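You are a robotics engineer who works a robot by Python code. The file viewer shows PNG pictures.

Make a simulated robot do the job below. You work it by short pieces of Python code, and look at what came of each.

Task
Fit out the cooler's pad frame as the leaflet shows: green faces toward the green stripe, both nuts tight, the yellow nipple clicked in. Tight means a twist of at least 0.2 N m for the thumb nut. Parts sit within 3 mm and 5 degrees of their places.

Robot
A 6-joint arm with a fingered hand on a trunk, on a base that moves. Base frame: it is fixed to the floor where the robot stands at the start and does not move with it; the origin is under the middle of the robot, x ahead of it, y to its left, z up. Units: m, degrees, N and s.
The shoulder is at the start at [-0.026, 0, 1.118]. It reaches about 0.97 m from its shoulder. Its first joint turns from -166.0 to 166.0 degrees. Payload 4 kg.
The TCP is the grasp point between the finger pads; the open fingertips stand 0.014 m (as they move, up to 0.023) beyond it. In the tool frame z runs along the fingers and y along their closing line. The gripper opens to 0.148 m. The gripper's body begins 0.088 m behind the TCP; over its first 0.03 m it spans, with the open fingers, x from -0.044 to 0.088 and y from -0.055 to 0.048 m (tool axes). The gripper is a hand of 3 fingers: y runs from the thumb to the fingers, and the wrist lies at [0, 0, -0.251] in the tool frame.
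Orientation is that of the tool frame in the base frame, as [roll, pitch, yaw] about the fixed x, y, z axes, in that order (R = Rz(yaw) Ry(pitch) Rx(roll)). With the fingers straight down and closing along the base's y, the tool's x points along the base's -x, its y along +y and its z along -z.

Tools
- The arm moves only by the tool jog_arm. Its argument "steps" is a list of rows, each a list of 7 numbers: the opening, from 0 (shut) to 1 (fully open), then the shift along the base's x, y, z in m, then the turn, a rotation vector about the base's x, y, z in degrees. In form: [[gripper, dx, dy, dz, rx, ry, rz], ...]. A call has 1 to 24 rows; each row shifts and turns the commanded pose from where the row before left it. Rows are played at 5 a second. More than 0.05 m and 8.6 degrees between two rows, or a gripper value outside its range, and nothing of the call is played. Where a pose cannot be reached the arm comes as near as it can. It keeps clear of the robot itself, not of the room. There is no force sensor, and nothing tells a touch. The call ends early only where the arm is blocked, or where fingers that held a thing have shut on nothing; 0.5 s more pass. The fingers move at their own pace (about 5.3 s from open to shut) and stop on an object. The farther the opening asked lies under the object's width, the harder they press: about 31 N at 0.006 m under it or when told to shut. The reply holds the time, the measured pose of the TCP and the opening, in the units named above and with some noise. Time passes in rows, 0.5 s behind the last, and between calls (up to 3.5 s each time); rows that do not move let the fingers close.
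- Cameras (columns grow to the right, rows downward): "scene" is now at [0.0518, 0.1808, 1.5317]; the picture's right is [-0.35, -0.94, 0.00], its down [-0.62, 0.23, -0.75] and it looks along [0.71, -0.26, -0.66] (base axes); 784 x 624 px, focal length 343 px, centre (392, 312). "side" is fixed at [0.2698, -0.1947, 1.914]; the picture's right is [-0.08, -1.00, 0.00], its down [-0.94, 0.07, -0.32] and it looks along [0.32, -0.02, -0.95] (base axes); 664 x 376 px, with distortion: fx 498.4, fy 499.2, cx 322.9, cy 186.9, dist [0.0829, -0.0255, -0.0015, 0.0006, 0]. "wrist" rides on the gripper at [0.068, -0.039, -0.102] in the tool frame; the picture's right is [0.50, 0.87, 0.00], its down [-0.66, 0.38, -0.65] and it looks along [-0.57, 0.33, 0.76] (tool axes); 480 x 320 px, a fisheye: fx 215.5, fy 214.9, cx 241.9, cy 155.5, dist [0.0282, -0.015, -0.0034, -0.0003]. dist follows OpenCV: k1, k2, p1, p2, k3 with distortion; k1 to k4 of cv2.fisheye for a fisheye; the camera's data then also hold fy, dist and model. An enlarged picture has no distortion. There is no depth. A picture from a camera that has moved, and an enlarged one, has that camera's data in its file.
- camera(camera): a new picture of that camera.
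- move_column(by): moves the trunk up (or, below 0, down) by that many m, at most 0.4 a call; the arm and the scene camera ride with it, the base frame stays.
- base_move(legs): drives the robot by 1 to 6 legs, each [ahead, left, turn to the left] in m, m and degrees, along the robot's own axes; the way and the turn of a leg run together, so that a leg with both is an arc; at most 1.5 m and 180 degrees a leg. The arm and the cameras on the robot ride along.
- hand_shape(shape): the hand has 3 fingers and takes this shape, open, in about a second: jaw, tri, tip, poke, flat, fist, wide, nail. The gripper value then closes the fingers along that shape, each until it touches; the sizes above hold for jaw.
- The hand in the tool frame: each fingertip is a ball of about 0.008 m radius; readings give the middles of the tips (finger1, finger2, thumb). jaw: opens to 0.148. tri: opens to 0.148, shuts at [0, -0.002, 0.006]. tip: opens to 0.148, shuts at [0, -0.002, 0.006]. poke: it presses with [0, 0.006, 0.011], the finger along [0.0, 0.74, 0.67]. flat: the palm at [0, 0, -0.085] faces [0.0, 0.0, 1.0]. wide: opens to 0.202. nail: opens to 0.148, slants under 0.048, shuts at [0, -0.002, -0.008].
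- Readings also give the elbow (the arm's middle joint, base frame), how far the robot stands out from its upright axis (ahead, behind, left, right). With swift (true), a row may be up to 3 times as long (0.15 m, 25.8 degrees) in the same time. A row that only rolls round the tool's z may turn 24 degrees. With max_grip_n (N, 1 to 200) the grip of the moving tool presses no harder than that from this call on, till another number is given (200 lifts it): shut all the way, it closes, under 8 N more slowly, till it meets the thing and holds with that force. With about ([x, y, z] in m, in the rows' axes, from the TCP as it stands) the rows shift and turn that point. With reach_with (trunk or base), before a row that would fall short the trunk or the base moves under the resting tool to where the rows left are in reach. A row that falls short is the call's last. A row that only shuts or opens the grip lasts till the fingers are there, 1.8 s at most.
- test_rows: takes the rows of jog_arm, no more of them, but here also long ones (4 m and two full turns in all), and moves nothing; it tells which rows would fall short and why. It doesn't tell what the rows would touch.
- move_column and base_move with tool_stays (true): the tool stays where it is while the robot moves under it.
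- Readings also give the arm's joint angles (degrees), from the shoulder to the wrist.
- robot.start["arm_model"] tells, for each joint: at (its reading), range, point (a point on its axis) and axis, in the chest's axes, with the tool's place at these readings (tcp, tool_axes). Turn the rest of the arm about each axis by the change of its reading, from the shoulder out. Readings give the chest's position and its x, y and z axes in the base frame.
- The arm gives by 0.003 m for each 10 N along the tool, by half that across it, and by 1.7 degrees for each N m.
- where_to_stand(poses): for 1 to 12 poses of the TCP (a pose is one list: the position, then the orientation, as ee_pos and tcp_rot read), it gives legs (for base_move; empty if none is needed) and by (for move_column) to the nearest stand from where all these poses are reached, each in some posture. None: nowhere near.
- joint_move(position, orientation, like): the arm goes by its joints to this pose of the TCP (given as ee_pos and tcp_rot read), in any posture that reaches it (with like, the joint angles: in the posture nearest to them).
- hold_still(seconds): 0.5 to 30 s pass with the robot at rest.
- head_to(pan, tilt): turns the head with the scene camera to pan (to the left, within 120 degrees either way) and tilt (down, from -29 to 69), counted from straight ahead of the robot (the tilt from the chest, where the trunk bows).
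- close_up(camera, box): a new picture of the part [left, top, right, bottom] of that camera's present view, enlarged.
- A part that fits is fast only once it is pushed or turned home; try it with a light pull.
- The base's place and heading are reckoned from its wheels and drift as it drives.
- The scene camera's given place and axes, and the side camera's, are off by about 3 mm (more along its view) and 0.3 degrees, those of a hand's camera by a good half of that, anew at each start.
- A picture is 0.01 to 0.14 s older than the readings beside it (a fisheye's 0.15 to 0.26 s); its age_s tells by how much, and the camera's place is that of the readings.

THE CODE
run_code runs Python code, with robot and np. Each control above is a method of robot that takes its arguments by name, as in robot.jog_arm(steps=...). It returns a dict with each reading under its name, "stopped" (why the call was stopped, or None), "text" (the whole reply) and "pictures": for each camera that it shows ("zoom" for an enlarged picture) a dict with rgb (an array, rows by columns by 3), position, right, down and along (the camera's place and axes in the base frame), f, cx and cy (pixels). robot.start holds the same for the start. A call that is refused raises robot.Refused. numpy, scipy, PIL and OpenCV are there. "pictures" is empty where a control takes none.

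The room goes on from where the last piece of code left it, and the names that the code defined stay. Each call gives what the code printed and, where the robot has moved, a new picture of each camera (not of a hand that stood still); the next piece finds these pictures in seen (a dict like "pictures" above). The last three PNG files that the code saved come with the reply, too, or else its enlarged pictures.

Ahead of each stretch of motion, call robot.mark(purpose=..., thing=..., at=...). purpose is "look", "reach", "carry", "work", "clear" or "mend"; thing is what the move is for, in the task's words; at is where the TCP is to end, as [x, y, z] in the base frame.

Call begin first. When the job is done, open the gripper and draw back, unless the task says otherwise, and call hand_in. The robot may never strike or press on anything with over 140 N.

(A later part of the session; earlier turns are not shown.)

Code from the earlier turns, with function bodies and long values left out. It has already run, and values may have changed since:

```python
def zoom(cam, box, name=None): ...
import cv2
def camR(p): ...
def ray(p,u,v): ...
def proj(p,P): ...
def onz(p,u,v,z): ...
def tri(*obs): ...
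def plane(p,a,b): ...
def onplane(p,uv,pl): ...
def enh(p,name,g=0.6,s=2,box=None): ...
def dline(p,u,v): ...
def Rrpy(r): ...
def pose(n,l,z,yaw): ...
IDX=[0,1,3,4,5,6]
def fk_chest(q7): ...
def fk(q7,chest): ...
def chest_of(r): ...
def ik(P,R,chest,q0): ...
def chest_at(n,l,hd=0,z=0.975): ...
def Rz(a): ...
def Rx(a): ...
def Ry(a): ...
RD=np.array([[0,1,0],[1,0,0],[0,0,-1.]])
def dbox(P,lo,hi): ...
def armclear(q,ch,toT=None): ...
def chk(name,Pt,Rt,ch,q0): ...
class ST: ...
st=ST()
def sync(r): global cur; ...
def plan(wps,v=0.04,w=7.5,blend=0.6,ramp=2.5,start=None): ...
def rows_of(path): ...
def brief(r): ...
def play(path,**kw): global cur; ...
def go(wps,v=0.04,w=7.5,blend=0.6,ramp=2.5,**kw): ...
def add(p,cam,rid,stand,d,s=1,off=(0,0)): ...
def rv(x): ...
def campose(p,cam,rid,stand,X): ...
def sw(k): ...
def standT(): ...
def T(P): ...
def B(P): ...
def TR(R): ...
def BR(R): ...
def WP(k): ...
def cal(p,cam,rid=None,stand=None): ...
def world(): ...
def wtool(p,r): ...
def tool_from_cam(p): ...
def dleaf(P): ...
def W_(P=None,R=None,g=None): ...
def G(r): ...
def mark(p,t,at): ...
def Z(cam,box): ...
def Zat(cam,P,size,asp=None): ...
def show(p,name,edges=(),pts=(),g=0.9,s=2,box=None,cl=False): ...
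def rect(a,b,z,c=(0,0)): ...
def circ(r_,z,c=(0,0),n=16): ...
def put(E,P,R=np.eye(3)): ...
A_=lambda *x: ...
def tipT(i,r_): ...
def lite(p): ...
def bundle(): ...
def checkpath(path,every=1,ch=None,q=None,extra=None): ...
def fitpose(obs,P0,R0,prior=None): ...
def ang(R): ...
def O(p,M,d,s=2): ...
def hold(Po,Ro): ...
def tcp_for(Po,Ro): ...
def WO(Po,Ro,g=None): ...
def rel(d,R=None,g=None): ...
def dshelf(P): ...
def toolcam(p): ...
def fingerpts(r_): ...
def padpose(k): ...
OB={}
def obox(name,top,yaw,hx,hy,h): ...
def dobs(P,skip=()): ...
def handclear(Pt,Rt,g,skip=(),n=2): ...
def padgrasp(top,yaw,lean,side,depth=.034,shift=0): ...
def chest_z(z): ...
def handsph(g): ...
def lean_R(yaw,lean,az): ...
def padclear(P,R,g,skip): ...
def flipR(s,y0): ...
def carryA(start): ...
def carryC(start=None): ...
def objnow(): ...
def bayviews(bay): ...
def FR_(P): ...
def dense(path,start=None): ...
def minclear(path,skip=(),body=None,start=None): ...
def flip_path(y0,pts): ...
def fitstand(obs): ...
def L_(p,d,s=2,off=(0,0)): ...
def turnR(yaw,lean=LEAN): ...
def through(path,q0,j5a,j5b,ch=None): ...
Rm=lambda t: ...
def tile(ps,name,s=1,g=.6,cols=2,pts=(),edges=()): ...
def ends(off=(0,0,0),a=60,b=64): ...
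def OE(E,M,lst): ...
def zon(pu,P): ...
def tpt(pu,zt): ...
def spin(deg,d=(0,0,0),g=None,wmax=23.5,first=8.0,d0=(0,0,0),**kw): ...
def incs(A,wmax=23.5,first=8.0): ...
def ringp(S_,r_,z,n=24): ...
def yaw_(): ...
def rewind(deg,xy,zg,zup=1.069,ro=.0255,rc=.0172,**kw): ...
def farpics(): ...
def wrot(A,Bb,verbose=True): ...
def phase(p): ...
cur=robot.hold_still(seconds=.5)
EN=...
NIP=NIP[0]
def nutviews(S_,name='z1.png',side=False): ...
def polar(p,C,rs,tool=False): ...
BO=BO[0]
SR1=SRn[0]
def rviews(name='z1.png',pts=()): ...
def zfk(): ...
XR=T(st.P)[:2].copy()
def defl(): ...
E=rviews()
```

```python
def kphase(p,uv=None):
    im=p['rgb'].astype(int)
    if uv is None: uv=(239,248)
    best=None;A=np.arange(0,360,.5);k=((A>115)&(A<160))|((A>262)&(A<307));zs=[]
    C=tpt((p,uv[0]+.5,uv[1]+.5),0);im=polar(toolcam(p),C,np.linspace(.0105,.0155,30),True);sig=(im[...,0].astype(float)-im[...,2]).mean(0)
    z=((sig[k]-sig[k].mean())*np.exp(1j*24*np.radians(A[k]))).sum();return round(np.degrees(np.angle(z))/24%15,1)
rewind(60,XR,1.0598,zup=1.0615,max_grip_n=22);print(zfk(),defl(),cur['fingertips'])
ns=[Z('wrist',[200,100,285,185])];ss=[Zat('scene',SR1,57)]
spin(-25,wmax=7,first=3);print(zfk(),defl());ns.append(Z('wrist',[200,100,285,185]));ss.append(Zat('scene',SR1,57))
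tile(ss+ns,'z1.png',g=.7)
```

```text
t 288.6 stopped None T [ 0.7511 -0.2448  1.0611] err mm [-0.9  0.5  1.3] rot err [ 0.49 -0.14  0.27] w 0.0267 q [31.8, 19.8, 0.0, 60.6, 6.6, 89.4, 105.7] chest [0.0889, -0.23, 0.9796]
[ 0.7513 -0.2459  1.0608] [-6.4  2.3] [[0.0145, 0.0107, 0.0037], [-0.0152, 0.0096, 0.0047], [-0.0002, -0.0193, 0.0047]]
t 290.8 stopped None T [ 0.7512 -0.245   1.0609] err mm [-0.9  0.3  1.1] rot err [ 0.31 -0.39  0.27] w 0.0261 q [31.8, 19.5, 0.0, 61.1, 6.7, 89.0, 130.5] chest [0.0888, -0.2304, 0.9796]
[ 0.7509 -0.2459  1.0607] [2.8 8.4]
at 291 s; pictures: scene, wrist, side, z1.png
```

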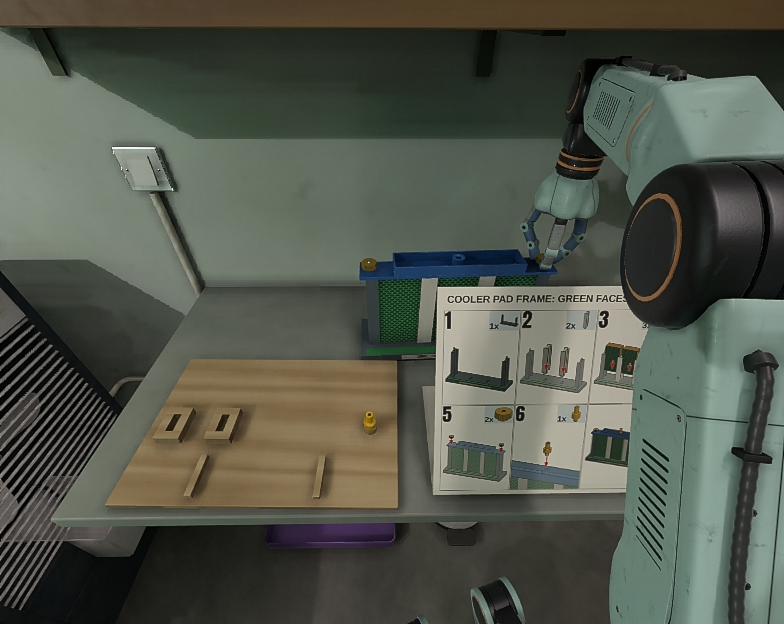

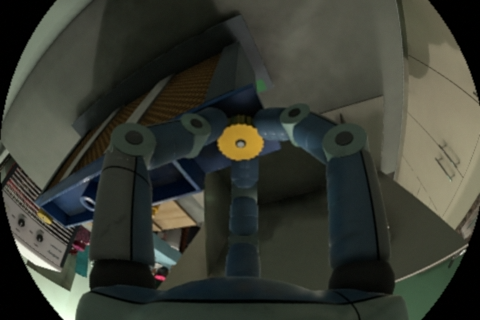

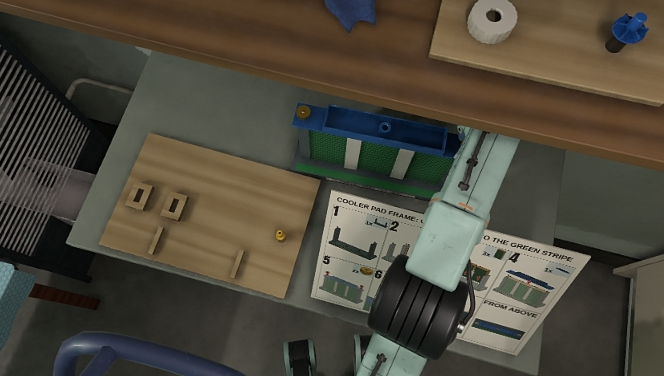

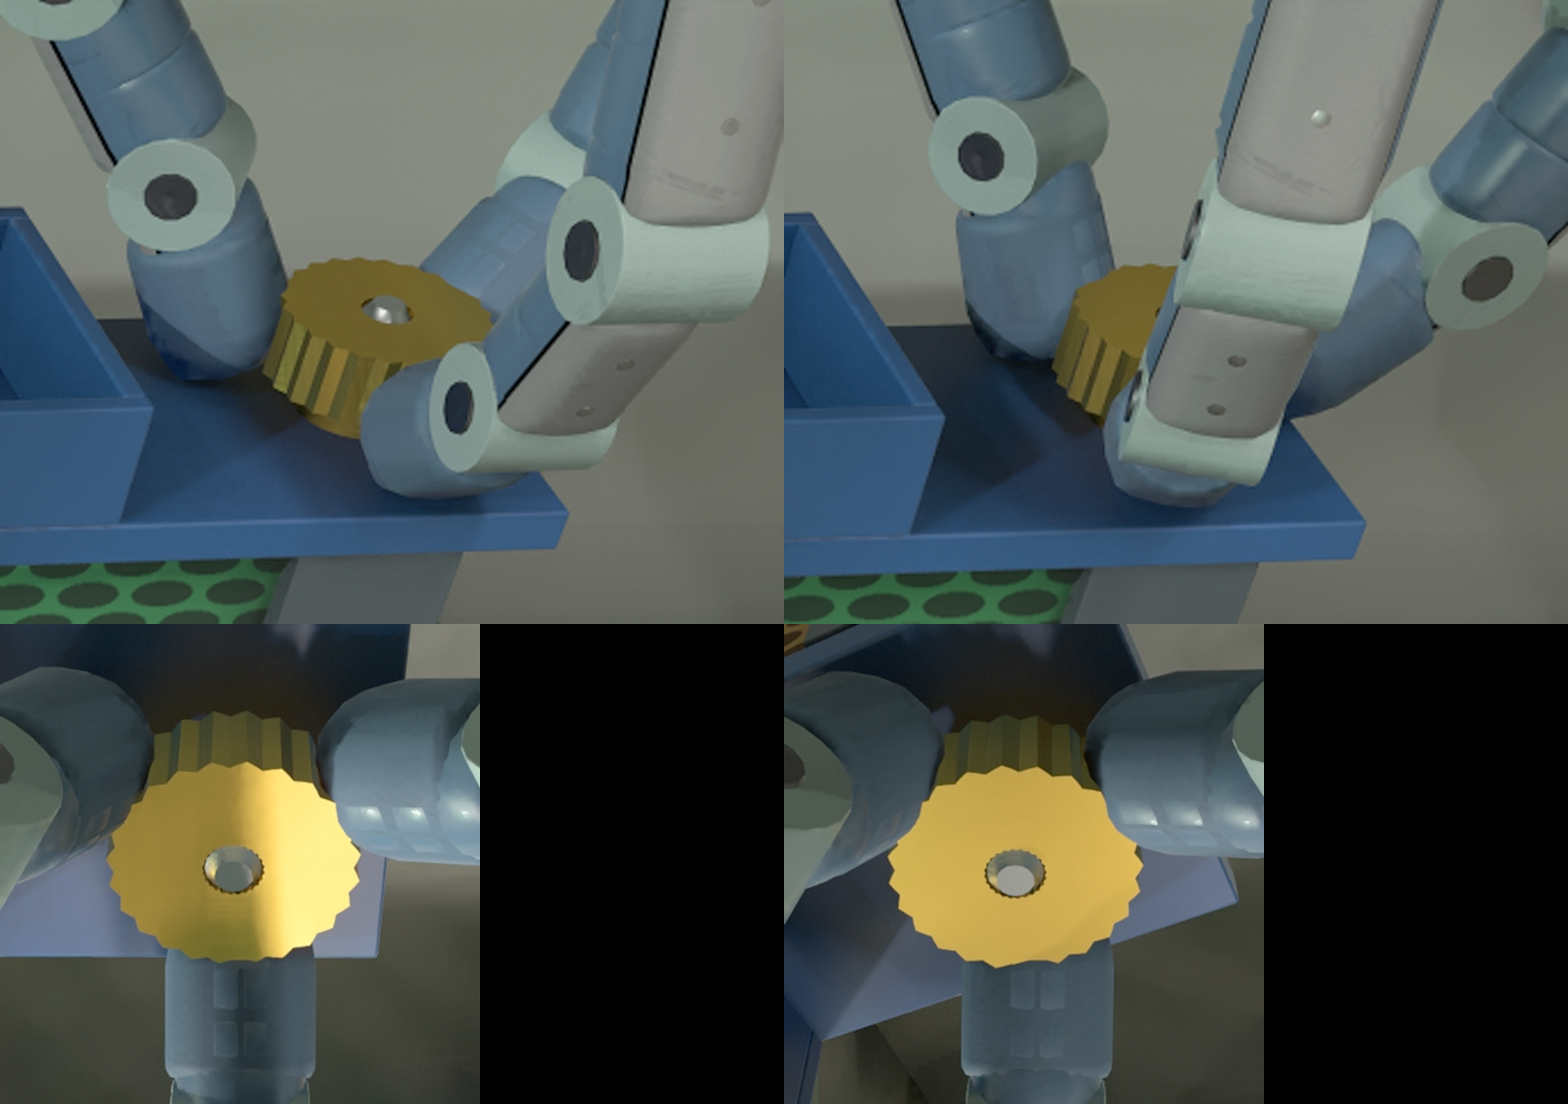

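```python
def ncentre(p):
    im=p['rgb'].astype(float);m=((im[...,2]>.62*im[...,0])|(im.sum(2)<.45*np.median(im[215:285,150:190].sum(2)))).astype(np.uint8);roi=np.zeros_like(m);cv2.circle(roi,(238,247),58,1,-1)
    m=cv2.morphologyEx(m*roi,cv2.MORPH_CLOSE,np.ones((9,9),np.uint8));c=max(cv2.findContours(m,cv2.RETR_EXTERNAL,cv2.CHAIN_APPROX_NONE)[0],key=cv2.contourArea);M=cv2.moments(cv2.convexHull(c));return (M['m10']/M['m00'],M['m01']/M['m00']-1.5)
def nutstate():
    p=Z('wrist',[200,100,285,185]);ns.append(p);uv=ncentre(p);ph=kphase(p,uv)
    print('yaw',round(yaw_(),1),'centre',np.round(uv),'phase in hand',ph,'world',round((ph+yaw_())%15,1),'bend',defl(),'J7+yaw',round((cur['joint angles'][6]+yaw_()+180)%360-180,1))
for p,y in zip(ns,(-117,-142)): uv=ncentre(p);print(np.round(uv),kphase(p,uv),(kphase(p,uv)+y)%15)
spin(-18,wmax=6,first=3);nutstate()
tile(ns[-2:],'z1.png',g=.7)
```

```text
[233. 244.] 9.0 12.0
[231. 248.] 5.1 13.099999999999994
t 291.9 stopped None T [ 0.751  -0.2452  1.0607] err mm [-1.1  0.1  0.9] rot err [ 0.42 -0.27  0.77] w 0.0266 q [31.8, 19.5, 0.0, 61.1, 6.7, 89.0, 148.1] chest [0.0887, -0.2303, 0.9796]
yaw -160.0 centre [230. 250.] phase in hand 6.0 world 11.0 bend [2.8 3.6] J7+yaw -11.9
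at 292 s; pictures: scene, wrist, side, z1.png
```

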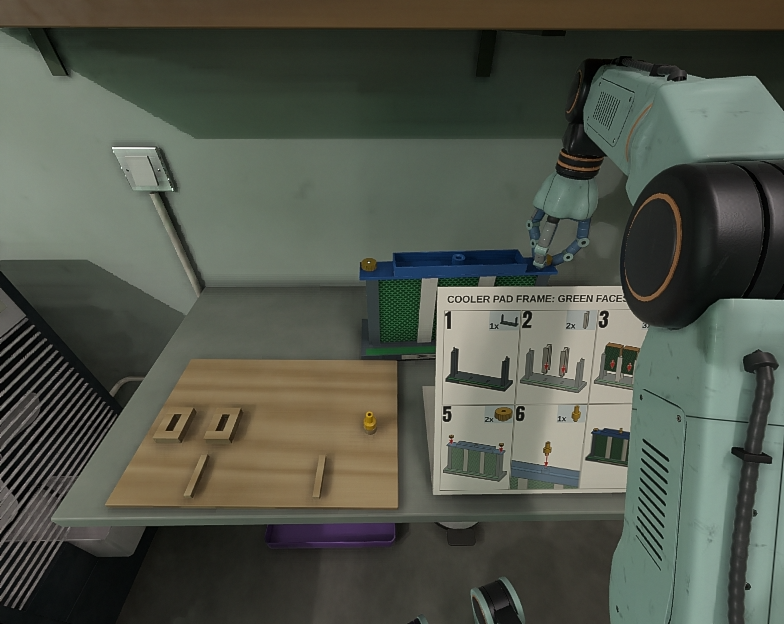

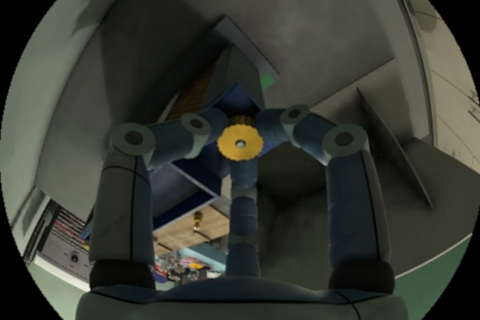

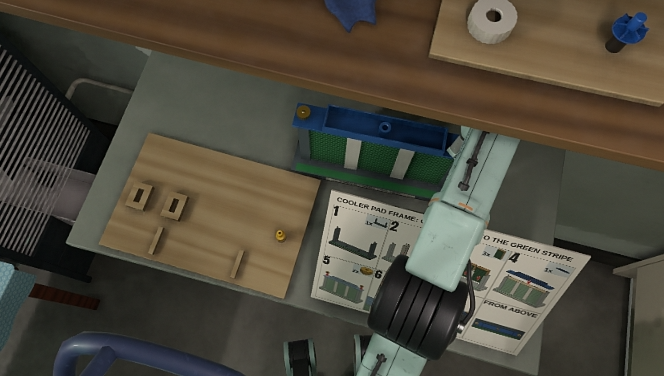

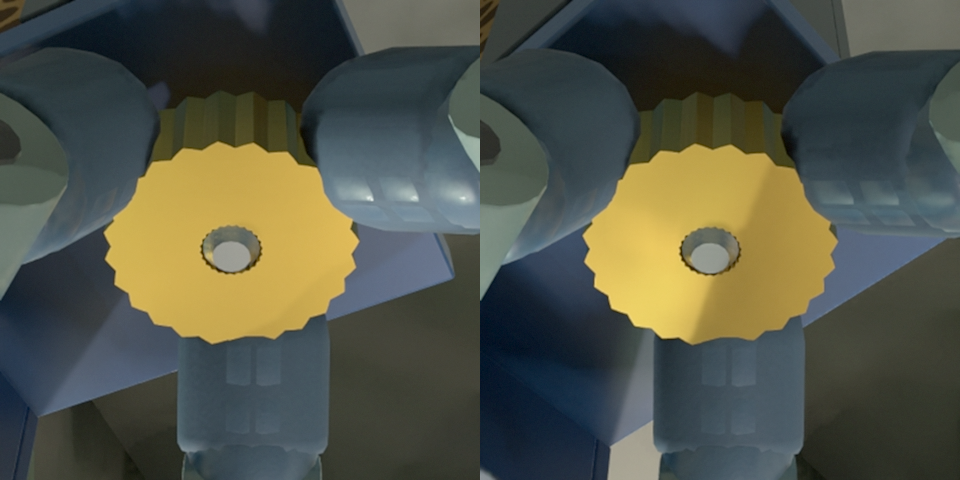

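```python
spin(-19,wmax=6.5,first=3);nutstate()
cur=robot.hold_still(seconds=.5);brief(cur);nutstate()
tile(ns[-3:],'z1.png',g=.7,cols=3)
```

```text
t 293.2 stopped None T [ 0.7507 -0.2451  1.0608] err mm [-1.3  0.2  1. ] rot err [ 0.31 -0.39  0.77] w 0.0265 q [31.8, 19.4, 0.0, 61.4, 6.6, 88.7, 167.0] chest [0.0885, -0.2303, 0.9795]
yaw -179.0 centre [228. 250.] phase in hand 11.5 world 12.5 bend [2.8 8.2] J7+yaw -12.0
t 293.7 stopped None T [ 0.7507 -0.2451  1.0608] err mm [-1.3  0.2  1. ] rot err [ 0.31 -0.39  0.77] w 0.0262 q [31.8, 19.4, 0.0, 61.4, 6.6, 88.7, 167.0] chest [0.0886, -0.2303, 0.9795]
yaw -179.0 centre [228. 250.] phase in hand 10.8 world 11.8 bend [2.8 8.2] J7+yaw -12.0
at 294 s; pictures: scene, wrist, side, z1.png
```

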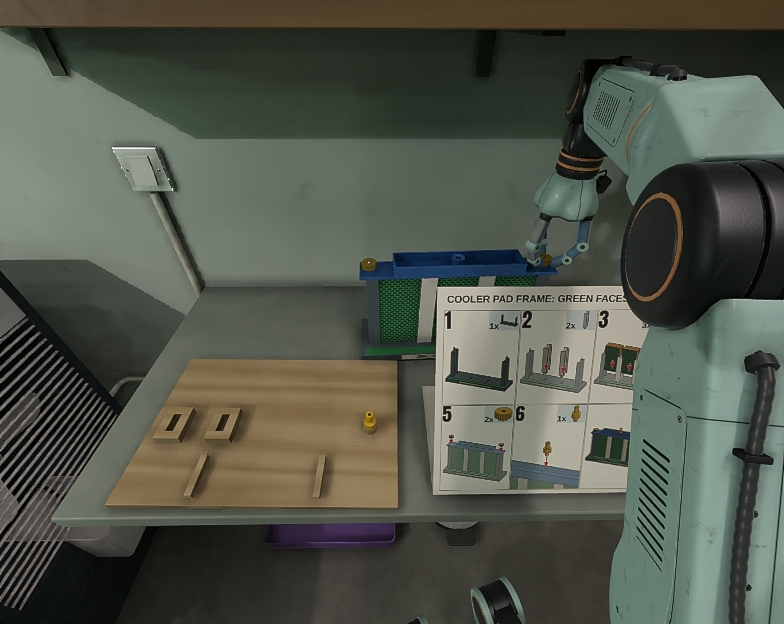

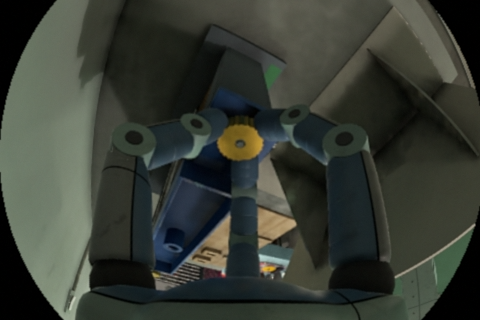

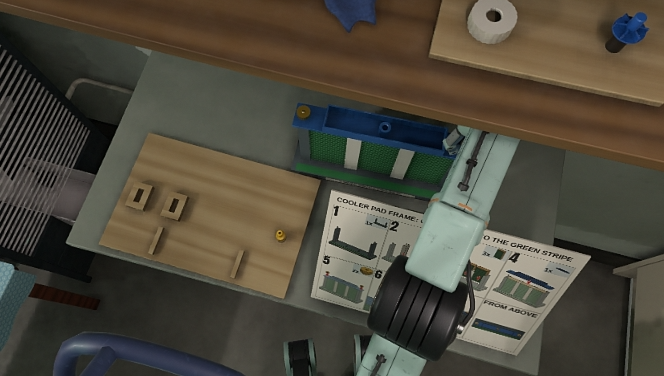

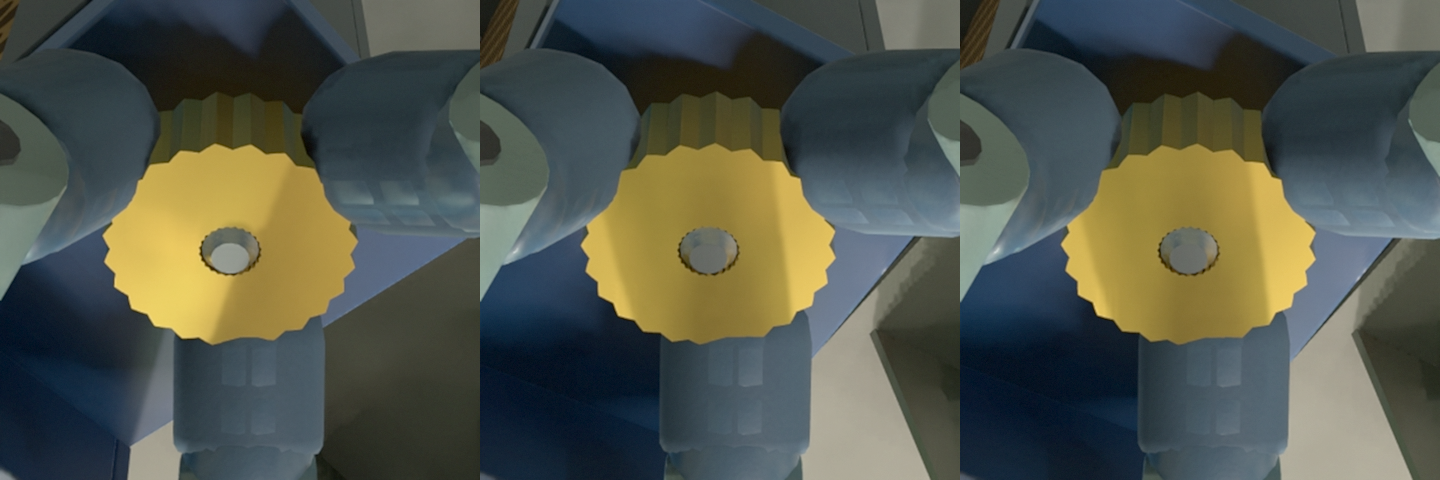

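```python
FARB=[[380,40,460,120],[385,120,465,200],[255,160,325,230]]
FA_=farpics()
play([(st.P,st.R,G(.0255))]);print(cur['fingertips'])
FB_=farpics();wrot(FA_,FB_);nutstate()
tile(FB_,'z1.png',cols=3,g=.7)
```

```text
t 294.9 stopped None T [ 0.7517 -0.2457  1.0611] err mm [-0.4 -0.4  1.3] rot err [ 0.31 -0.49  0.37] w 0.0337 q [31.7, 19.4, 0.0, 61.2, 6.6, 88.7, 167.7] chest [0.0889, -0.2301, 0.9796]
[[0.0188, 0.0101, 0.0039], [-0.0182, 0.0132, 0.0051], [-0.0006, -0.0223, 0.0048]]
51 hand turned clockwise by [0.541 0.616 0.77 ]
27 hand turned clockwise by [0.436 0.711 1.331]
36 hand turned clockwise by [-0.13   0.56   0.691]
yaw -179.0 centre [241. 245.] phase in hand 11.8 world 12.8 bend [1.8 6. ] J7+yaw -11.3
at 295 s; pictures: scene, wrist, side, z1.png
```

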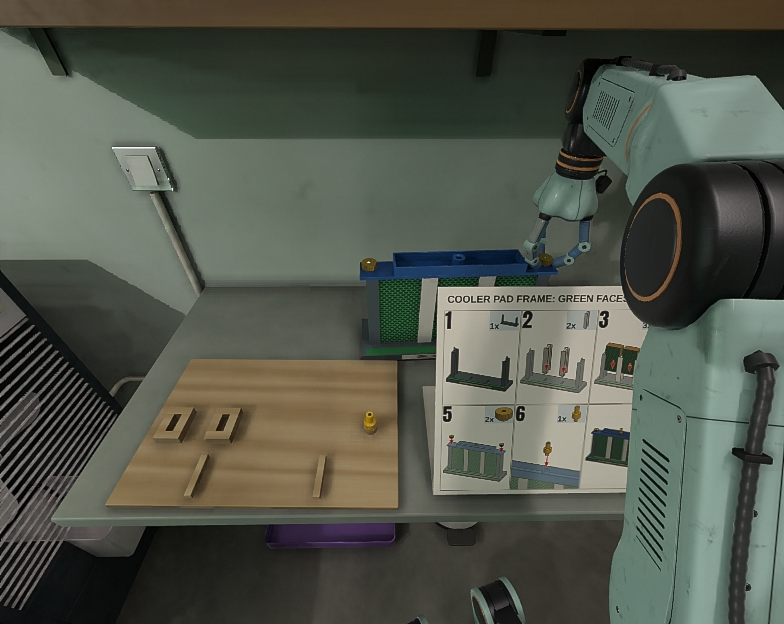

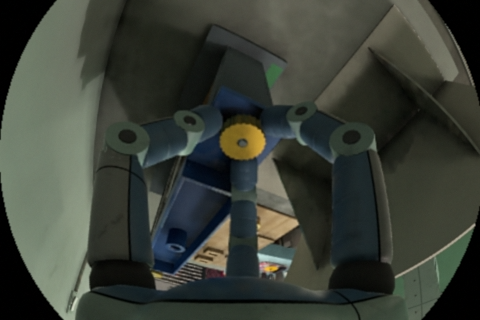

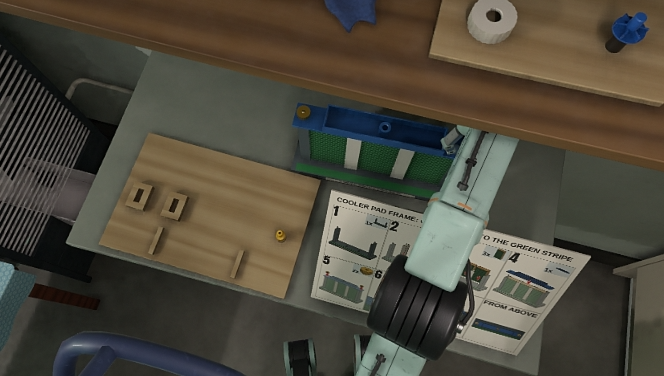

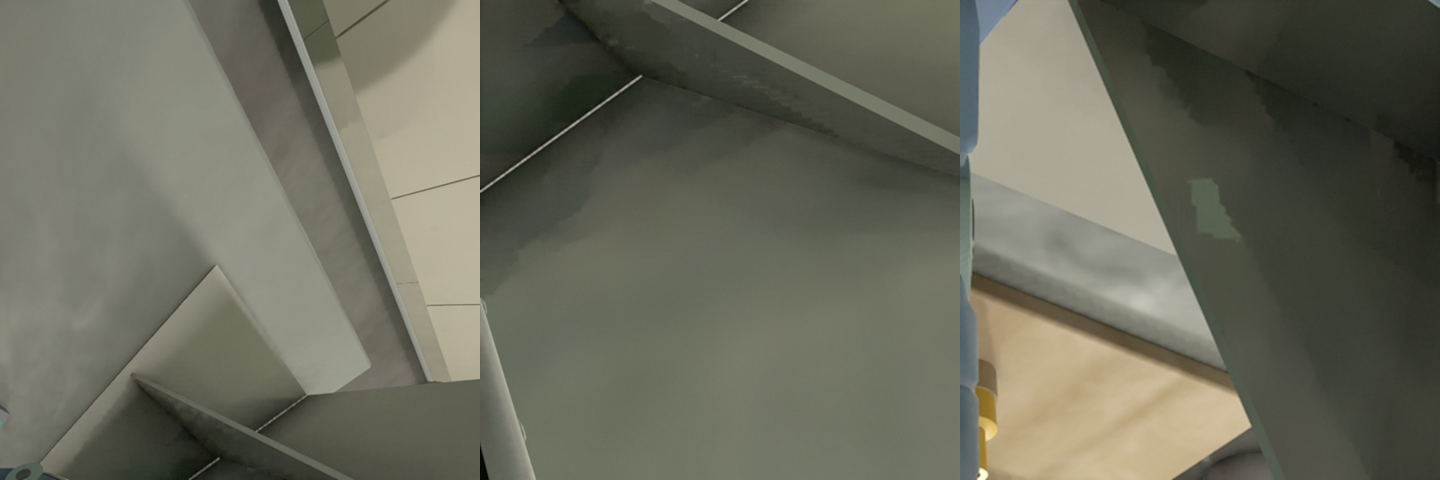

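```python
rewind(58,XR,1.0596,zup=1.0605,max_grip_n=22);print(zfk());nutstate()
spin(-20,wmax=7,first=3);nutstate()
tile(ns[-2:],'z1.png',g=.7,cols=2)
```

```text
t 297.5 stopped None T [ 0.7493 -0.2444  1.0621] err mm [-2.8  0.9  2.5] rot err [ 0.21 -0.24  0.47] w 0.0246 q [31.6, 19.5, 0.0, 61.0, 6.5, 89.2, 109.7] chest [0.0887, -0.2297, 0.9795]
[ 0.7501 -0.244   1.0612]
yaw -121.0 centre [240. 236.] phase in hand 13.9 world 12.9 bend [-1.7 -0.6] J7+yaw -11.3
t 298.8 stopped None T [ 0.7497 -0.2443  1.0617] err mm [-2.4  1.   2.1] rot err [ 0.47 -0.26  0.77] w 0.0239 q [31.7, 19.6, 0.0, 61.0, 6.7, 89.1, 129.1] chest [0.0889, -0.2298, 0.9796]
yaw -141.0 centre [251. 237.] phase in hand 3.0 world 12.0 bend [ 9.2 12.6] J7+yaw -11.9
at 299 s; pictures: scene, wrist, side, z1.png
```

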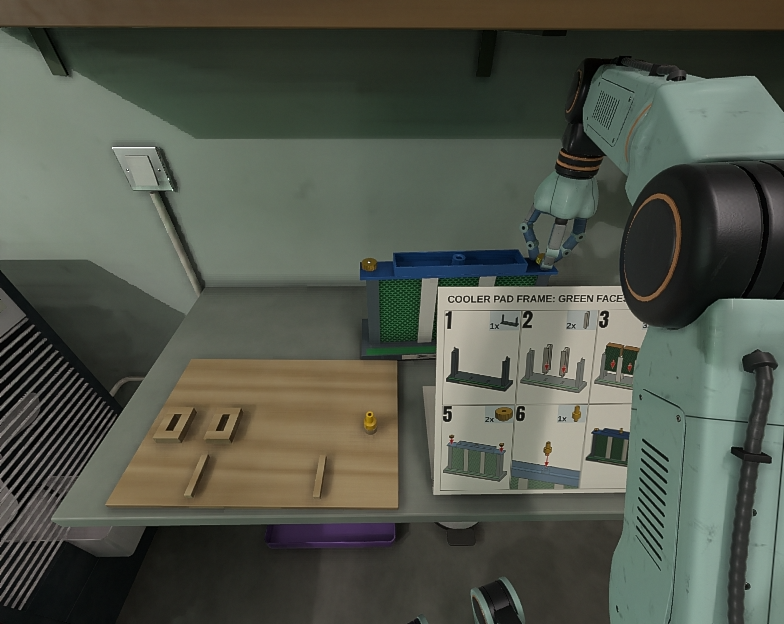

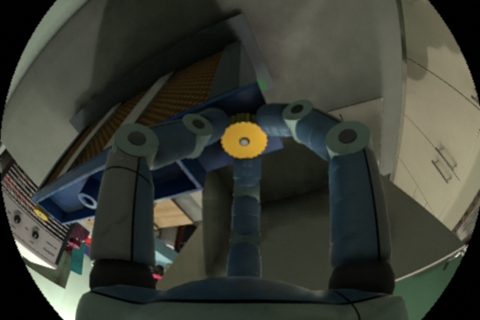

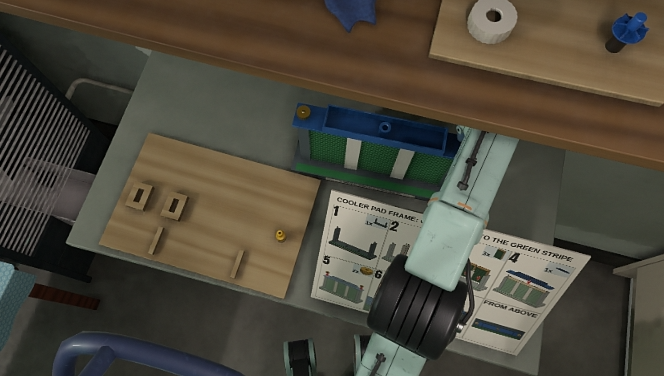

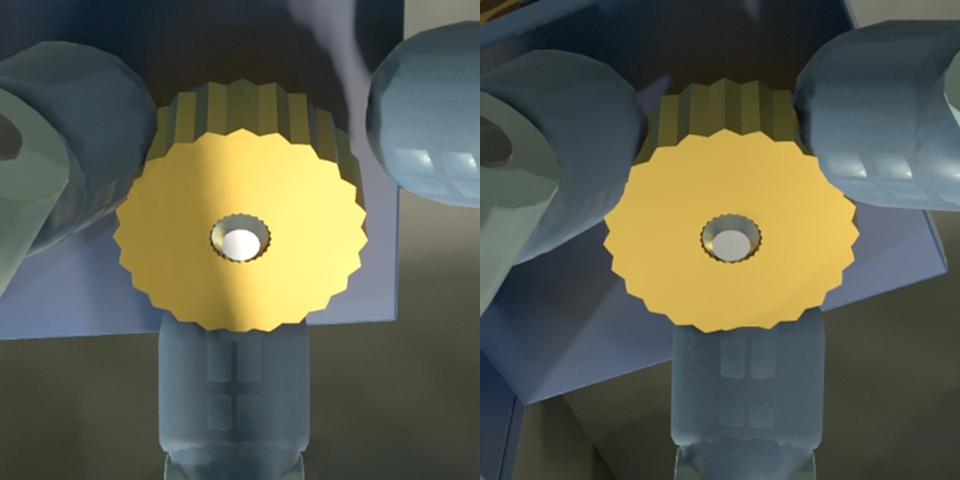

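```python
o,d=ray(*EN(1171,380));dh=np.r_[d[:2]/np.linalg.norm(d[:2]),0]
rc=np.linalg.norm(onz(*EN(1090,378),.893)-onz(*EN(1253.5,376),.893))/2;print('collar r',rc)
print('collar top',zon(EN(1174,446),NIP-dh*rc),'bottom',zon(EN(1176,498),NIP-dh*rc),'holder bottom',zon(EN(1179,554),NIP-dh*.010))
LE=18;RN=Ry(-LE)@Rz(-60)@RD
obox('nutR',np.r_[SR1[:2],1.0605],0,.012,.012,.015);obox('nipple',NIP,0,.005,.005,.02);obox('collar',np.r_[NIP[:2],.893],0,.008,.008,.023)
ch=chest_of(cur);q0=np.array([10,10,0,80,0,70,70.])
for le in(15,18,20):
    R=Ry(-le)@Rz(-60)@RD
    for nm,C in[('pick',np.r_[NIP[:2],.8875]),('hover',np.r_[BO[:2],1.086]),('before',np.r_[BO[0]-.03,BO[1]+.02,1.086]),('seat',np.r_[BO[:2],1.071])]:
        P=C-R@[0,0,.005];q,e=ik(B(P),BR(R),ch,q0);print(le,nm,P.round(4),q[IDX].round(0),armclear(q,ch),handclear(P,R,G(.0155),skip=('nipple','collar','boss'),n=3))
```

```text
collar r 0.010069452634463823
collar top 0.8930626550982695 bottom 0.8811832169327893 holder bottom 0.8678622351818095
15 pick [0.5249 0.0639 0.8923] [-24.  -4. 126. -24.  39. 121.] (np.float64(0.215), np.float64(0.247), np.float64(0.084)) tray/f10:7 table/f10:15 leaf/f12:41
15 hover [ 0.7393 -0.0882  1.0908] [12.  5. 77.  0. 71. 69.] (np.float64(-0.003), np.float64(-0.008), np.float64(0.174)) trW/f10:11 trP/f10:29 frame/f10:34
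15 before [ 0.7093 -0.0682  1.0908] [ 9.  1. 83. -1. 70. 72.] (np.float64(-0.0), np.float64(0.021), np.float64(0.172)) trW/f20:14 trP/f20:31 frame/f20:36
15 seat [ 0.7393 -0.0882  1.0758] [12.  5. 80.  0. 69. 69.] (np.float64(0.01), np.float64(0.003), np.float64(0.162)) trW/f10:-4 trP/f10:14 frame/f10:19
18 pick [0.5246 0.0639 0.8923] [-25.  -5. 128. -30.  37. 127.] (np.float64(0.225), np.float64(0.262), np.float64(0.091)) tray/f10:6 table/f10:14 leaf/f12:41
18 hover [ 0.739  -0.0882  1.0908] [12.  3. 81. -0. 67. 69.] (np.float64(0.001), np.float64(0.004), np.float64(0.17)) trW/f10:11 trP/f10:29 frame/f10:34
18 before [ 0.709  -0.0682  1.0908] [ 8. -1. 86. -2. 65. 73.] (np.float64(0.004), np.float64(0.033), np.float64(0.167)) trW/f20:14 trP/f20:31 frame/f20:36
18 seat [ 0.739  -0.0882  1.0758] [12.  3. 83. -0. 64. 69.] (np.float64(0.014), np.float64(0.007), np.float64(0.158)) trW/f10:-4 trP/f10:14 frame/f10:19
20 pick [0.5245 0.0639 0.8922] [-26.  -6. 129. -34.  36. 132.] (np.float64(0.232), np.float64(0.273), np.float64(0.096)) tray/f10:6 table/f10:14 leaf/f12:41
20 hover [ 0.7388 -0.0882  1.0907] [12.  2. 83. -1. 64. 69.] (np.float64(0.004), np.float64(0.011), np.float64(0.167)) trW/f10:11 trP/f10:29 frame/f10:34
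20 before [ 0.7088 -0.0682  1.0907] [ 8. -2. 88. -3. 63. 74.] (np.float64(0.007), np.float64(0.041), np.float64(0.162)) trW/f20:14 trP/f20:30 frame/f20:35
20 seat [ 0.7388 -0.0882  1.0757] [12.  2. 85. -1. 61. 70.] (np.float64(0.017), np.float64(0.013), np.float64(0.154)) trW/f10:-4 trP/f10:14 frame/f10:19
at 299 s; pictures: none, as the robot has not moved
```

```python
OB.pop('trW');R1=Rz(3.15);TC=np.r_[BO[:2],1.0636]
obox('wN',TC+R1@[-.0231,0,0],3.15,.0015,.1145,.018);obox('wF',TC+R1@[.0231,0,0],3.15,.0015,.1145,.018)
obox('wL',TC+R1@[0,.113,0],3.15,.0246,.0015,.018);obox('wR',TC+R1@[0,-.113,0],3.15,.0246,.0015,.018)
for r_ in(.0165,.0225):
    P=np.r_[BO[:2],1.0712]-RN@[0,0,.005];print(r_,handclear(P,RN,G(r_),skip=('boss',),n=3))
GC=np.r_[NIP[:2],.8868];GP=GC-RN@[0,0,.005];print(GP)
P0=T(st.P);y0=yaw_();start=(st.P,st.R,G(.026))
Rm=lambda t,le:Ry(-le)@Rz(y0+(-60-y0)*t)@RD
wps=[W_([P0[0],P0[1],1.081],Rm(0,0),G(.026)),W_([.705,-.225,1.081],Rm(.08,7),G(.026)),W_([.675,-.10,1.08],Rm(.3,10),G(.026)),W_([.65,.04,1.06],Rm(.55,12),G(.025)),W_([.58,.085,1.0],Rm(.8,16),G(.0245)),W_(GP+[.003,.003,.065],RN,G(.0245)),W_(GP+[0,0,.036],RN,G(.0245))]
lift=plan(wps[:1],v=.01,ramp=1,start=start)[:-1]
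path=lift+plan(wps,v=.031,w=7,blend=.45,ramp=2.5,start=lift[-1]);print(len(path))
m=minclear(path,skip=('trP',),start=start);checkpath(path,every=1,extra=lambda P,R,g:handclear(P,R,g))
```

```text
0.0165 wN/f10:4 wF/f00:5 trP/f10:14
0.0225 wN/f10:1 wF/f00:6 trP/f10:13
[0.5246 0.0639 0.8916]
22
min clear [((0.0016, 0), 'nutR'), ((0.0054, 4), 'wR'), ((0.0054, 5), 'wN'), ((0.006, 12), 'leaf')]
0 [ 0.752 -0.245  1.065] [ 32.  20.  59.   6.  90. 130.] ok [0.022, 0.013, 0.15] hand 0.1 nutR/f20:2 trP/f10:5
1 [ 0.752 -0.245  1.076] [ 32.  20.  57.   6.  92. 130.] ok [0.012, 0.004, 0.154] hand 0.089 nutR/f20:5 studR/f10:14
2 [ 0.748 -0.243  1.078] [ 32.  19.  59.   6.  91. 130.] ok [0.01, 0.002, 0.158] hand 0.087 nutR/f20:5 studR/f20:15
3 [ 0.734 -0.237  1.081] [ 32.  14.  66.   7.  87. 128.] ok [0.006, -0.004, 0.168] hand 0.085 nutR/f00:8 wR/f20:13
4 [ 0.71  -0.223  1.081] [ 31.   7.  77.   7.  80. 124.] ok [0.002, -0.008, 0.172] hand 0.074 wR/f20:5 wN/f20:6
5 [ 0.699 -0.198  1.081] [ 27.   4.  81.   6.  77. 123.] ok [0.003, -0.004, 0.172] hand 0.062 wN/f20:6 wR/f00:18
6 [ 0.691 -0.168  1.081] [ 23.   2.  84.   5.  75. 123.] ok [0.003, 0.006, 0.171] hand 0.055 wN/f20:10 wR/f00:17
7 [ 0.684 -0.139  1.08 ] [ 19.  -0.  86.   4.  74. 123.] ok [0.005, 0.017, 0.17] hand 0.048 wN/f20:15 leaf/f12:27
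8 [ 0.677 -0.109  1.08 ] [ 14.  -1.  87.   2.  73. 124.] ok [0.007, 0.028, 0.167] hand 0.041 leaf/f12:20 wN/f20:20
9 [ 0.671 -0.079  1.077] [ 10.  -2.  89.   0.  72. 125.] ok [0.009, 0.036, 0.162] hand 0.034 leaf/f12:15 wN/f00:23
10 [ 0.666 -0.05   1.073] [  5.  -2.  89.  -2.  71. 125.] ok [0.014, 0.043, 0.156] hand 0.027 leaf/f12:11 wN/f00:24
11 [ 0.661 -0.02   1.069] [  0.  -2.  89.  -4.  70. 126.] ok [0.019, 0.051, 0.154] hand 0.02 leaf/f12:7 wN/f00:24
12 [0.655 0.01  1.064] [ -5.  -1.  89.  -6.  69. 127.] ok [0.025, 0.058, 0.154] hand 0.021 leaf/f12:14 wN/f01:24
13 [0.647 0.037 1.058] [ -9.  -0.  90.  -8.  68. 127.] ok [0.031, 0.069, 0.149] hand 0.029 wN/f01:25 wL/f01:26
14 [0.63  0.053 1.043] [-13.  -2.  94. -11.  65. 126.] ok [0.048, 0.092, 0.135] hand 0.03 wN/f01:39 wL/f01:39
15 [0.609 0.066 1.025] [-16.  -3. 100. -14.  61. 126.] ok [0.073, 0.12, 0.124] hand 0.037 leaf/f12:52 trP/f01:56
16 [0.588 0.079 1.007] [-20.  -4. 105. -17.  57. 126.] ok [0.101, 0.148, 0.119] hand 0.049 leaf/f12:60 trP/f02:74
17 [0.566 0.08  0.989] [-23.  -6. 110. -19.  54. 124.] ok [0.131, 0.177, 0.115] hand 0.052 leaf/f12:57 nipple/f10:63
18 [0.545 0.073 0.97 ] [-25.  -8. 117. -22.  50. 122.] ok [0.161, 0.207, 0.114] hand 0.048 nipple/f10:42 leaf/f12:45
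19 [0.529 0.067 0.95 ] [-26.  -9. 122. -25.  47. 121.] ok [0.189, 0.231, 0.113] hand 0.043 nipple/f10:24 leaf/f12:37
20 [0.525 0.064 0.933] [-26.  -9. 124. -26.  44. 123.] ok [0.205, 0.242, 0.108] hand 0.039 nipple/f10:13 collar/f10:25
21 [0.525 0.064 0.928] [-26.  -8. 125. -27.  43. 123.] ok [0.209, 0.245, 0.105] hand 0.038 nipple/f10:11 collar/f10:21
at 299 s; pictures: none, as the robot has not moved
```

```python
wps=[W_([P0[0],P0[1],1.0805],Rm(0,0),G(.026)),W_([.722,-.247,1.079],Rm(.03,0),G(.0245)),W_([.695,-.235,1.069],Rm(.08,0),G(.0245)),W_([.676,-.14,1.065],Rm(.2,0),G(.0245)),W_([.664,.02,1.062],Rm(.36,2),G(.0245)),W_([.635,.085,1.04],Rm(.55,7),G(.0245)),W_([.575,.092,.995],Rm(.8,14),G(.0245)),W_(GP+[.003,.003,.062],RN,G(.0245)),W_(GP+[0,0,.036],RN,G(.0245))]
lift=plan(wps[:1],v=.01,ramp=1,start=start)[:-1]
path=lift+plan(wps,v=.031,w=7,blend=.45,ramp=2.5,start=lift[-1]);print(len(path))
m=minclear(path,skip=('trP',),start=start);checkpath(path,every=1,extra=lambda P,R,g:handclear(P,R,g))
```

```text
24
min clear [((-0.001, 5), 'wN'), ((-0.001, 5), 'wR'), ((0.0016, 0), 'nutR'), ((0.0063, 0), 'frame')]
0 [ 0.752 -0.245  1.065] [ 32.  20.  59.   6.  90. 130.] ok [0.023, 0.013, 0.15] hand 0.1 nutR/f20:2 trP/f10:5
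1 [ 0.752 -0.245  1.075] [ 32.  20.  57.   6.  92. 130.] ok [0.012, 0.004, 0.154] hand 0.09 nutR/f20:5 studR/f10:14
2 [ 0.747 -0.246  1.077] [ 32.  19.  58.   6.  92. 130.] ok [0.011, 0.002, 0.157] hand 0.088 nutR/f20:4 studR/f20:12
3 [ 0.732 -0.246  1.079] [ 32.  17.  63.   6.  90. 128.] ok [0.009, -0.001, 0.164] hand 0.086 nutR/f20:4 studR/f20:8
4 [ 0.707 -0.239  1.073] [ 32.  12.  71.   6.  87. 125.] ok [0.008, -0.001, 0.166] hand 0.078 wR/f20:9 wN/f20:9
5 [ 0.692 -0.217  1.068] [ 29.   8.  77.   6.  85. 123.] ok [0.011, 0.001, 0.164] hand 0.063 wN/f20:2 wR/f20:4
6 [ 0.686 -0.188  1.067] [ 26.   7.  79.   5.  84. 124.] ok [0.012, 0.001, 0.164] hand 0.056 wN/f20:6 trP/f20:17
7 [ 0.68  -0.158  1.066] [ 22.   5.  80.   4.  83. 125.] ok [0.011, 0.003, 0.163] hand 0.051 wN/f21:10 trP/f20:20
8 [ 0.675 -0.128  1.065] [ 17.   5.  81.   4.  83. 126.] ok [0.014, 0.004, 0.162] hand 0.046 wN/f21:13 trP/f20:23
9 [ 0.673 -0.097  1.064] [ 13.   5.  81.   3.  82. 128.] ok [0.013, 0.006, 0.161] hand 0.043 wN/f21:14 trP/f20:24
10 [ 0.671 -0.067  1.064] [  9.   5.  81.   2.  82. 130.] ok [0.015, 0.006, 0.159] hand 0.04 wN/f21:16 leaf/f12:23
11 [ 0.668 -0.037  1.063] [  5.   5.  80.   1.  81. 132.] ok [0.015, 0.007, 0.158] hand 0.037 wN/f01:18 leaf/f12:20
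12 [ 0.666 -0.006  1.062] [  1.   6.  79.  -0.  81. 134.] ok [0.016, 0.01, 0.158] hand 0.037 wN/f01:17 wL/f21:21
13 [0.661 0.023 1.06 ] [ -4.   7.  79.  -2.  80. 134.] ok [0.02, 0.017, 0.156] hand 0.041 wN/f01:17 trP/f00:26
14 [0.651 0.05  1.052] [ -8.   6.  81.  -4.  77. 133.] ok [0.028, 0.035, 0.15] hand 0.046 wN/f01:22 wL/f01:22
15 [0.638 0.075 1.042] [-12.   5.  84.  -6.  74. 132.] ok [0.039, 0.056, 0.147] hand 0.056 trP/f01:32 frame/f01:34
16 [0.622 0.086 1.03 ] [-16.   3.  90.  -9.  69. 130.] ok [0.057, 0.082, 0.141] hand 0.059 trP/f01:43 frame/f01:45
17 [0.603 0.089 1.016] [-18.   0.  96. -12.  64. 128.] ok [0.076, 0.112, 0.129] hand 0.059 trP/f02:59 frame/f01:61
18 [0.583 0.09  1.001] [-21.  -2. 103. -15.  59. 126.] ok [0.101, 0.143, 0.122] hand 0.061 leaf/f12:72 trP/f02:75
19 [0.564 0.086 0.985] [-23.  -5. 109. -18.  55. 124.] ok [0.13, 0.174, 0.116] hand 0.058 nipple/f10:59 leaf/f12:63
20 [0.544 0.076 0.968] [-25.  -8. 116. -22.  51. 122.] ok [0.16, 0.204, 0.113] hand 0.05 nipple/f10:40 leaf/f12:49
21 [0.53  0.068 0.949] [-26.  -9. 122. -25.  47. 121.] ok [0.188, 0.23, 0.112] hand 0.043 nipple/f10:23 leaf/f12:38
22 [0.525 0.065 0.933] [-26.  -9. 124. -26.  44. 123.] ok [0.205, 0.241, 0.107] hand 0.039 nipple/f10:13 collar/f10:25
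23 [0.525 0.064 0.928] [-26.  -8. 125. -27.  43. 123.] ok [0.209, 0.245, 0.105] hand 0.038 nipple/f10:11 collar/f10:21
at 299 s; pictures: none, as the robot has not moved
```

```python
wps[2]=W_([.683,-.24,1.07],Rm(.08,0),G(.0245));wps[3]=W_([.674,-.14,1.066],Rm(.2,0),G(.0245))
path=lift+plan(wps,v=.032,w=7,blend=.45,ramp=2.5,start=lift[-1]);print(len(path))
m=minclear(path,skip=('trP','nutR','frame'),start=start);checkpath(path[:8],every=1,extra=lambda P,R,g:handclear(P,R,g))
assert m>.005 and len(path)<=24
mark('clear','second thumb nut',P0)
play([start]);nutstate();print(cur['fingertips'])
t=robot.test_rows(steps=rows_of(path));print(t['text'][:30]);assert 'every row' in t['text'] and cur['grip_width']>.032
mark('reach','yellow nipple',GP)
play(path,max_grip_n=14)
w=Z('wrist',[170,50,310,190]);show(w,'z1.png',pts=[NIP],g=.6,s=2)
tips=[T(st.P)+TR(st.R)@tipT(i,.0245) for i in range(3)]
EN=tile([Zat('scene',NIP,70),Zat('side',NIP,70)],'z2.png',pts=[NIP]+tips)
E=tile([Zat(c_,S_,60) for c_ in('scene','side') for S_ in(BO,SR1)],'z3.png',pts=[BO,SR1]);print(zfk())
```

```text
24
min clear [((0.0064, 5), 'wN'), ((0.0064, 5), 'wR'), ((0.0079, 3), 'studR'), ((0.0109, 23), 'nipple')]
0 [ 0.752 -0.245  1.065] [ 32.  20.  59.   6.  90. 130.] ok [0.023, 0.013, 0.15] hand 0.1 nutR/f20:2 trP/f10:5
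1 [ 0.752 -0.245  1.075] [ 32.  20.  57.   6.  92. 130.] ok [0.012, 0.004, 0.154] hand 0.09 nutR/f20:5 studR/f10:14
2 [ 0.747 -0.246  1.077] [ 32.  19.  59.   6.  92. 130.] ok [0.011, 0.002, 0.157] hand 0.088 nutR/f20:3 studR/f20:12
3 [ 0.731 -0.246  1.079] [ 32.  16.  63.   6.  90. 128.] ok [0.009, -0.001, 0.164] hand 0.086 nutR/f20:4 studR/f20:8
4 [ 0.703 -0.243  1.074] [ 33.  11.  72.   6.  87. 124.] ok [0.007, -0.003, 0.167] hand 0.075 wR/f20:13 wN/f20:13
5 [ 0.684 -0.227  1.07 ] [ 31.   7.  78.   6.  84. 122.] ok [0.009, 0.0, 0.165] hand 0.056 wN/f20:10 wR/f20:10
6 [ 0.679 -0.198  1.068] [ 27.   6.  80.   5.  84. 123.] ok [0.01, 0.001, 0.164] hand 0.051 wN/f21:12 trP/f20:23
7 [ 0.676 -0.166  1.067] [ 23.   5.  81.   5.  83. 125.] ok [0.011, 0.002, 0.164] hand 0.048 wN/f21:13 trP/f20:24
t 300.1 stopped None T [ 0.751  -0.2445  1.0614] err mm [-1.   0.8  1.8] rot err [ 0.41 -0.18  0.17] w 0.0339 q [31.7, 19.6, 0.0, 61.0, 6.6, 89.1, 129.8] chest [0.0887, -0.2301, 0.9796]
yaw -141.0 centre [237. 243.] phase in hand 3.9 world 12.9 bend [6.5 9.1] J7+yaw -11.2
[[0.0214, 0.0093, 0.0053], [-0.0171, 0.0139, 0.0052], [0.0004, -0.0228, 0.005]]
every row is in reach
fingerti
t 305.4 stopped None T [0.5234 0.0634 0.9277] err mm [-1.2 -0.4  0.1] rot err [0.12 0.22 0.07] w 0.0328 q [-25.8, -8.7, 0.0, 125.2, -26.2, 42.6, 122.6] chest [0.0889, -0.2301, 0.9796]
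[0.5227 0.0634 0.9278]
at 305 s; pictures: scene, wrist, side, z1.png, z2.png, z3.png
```

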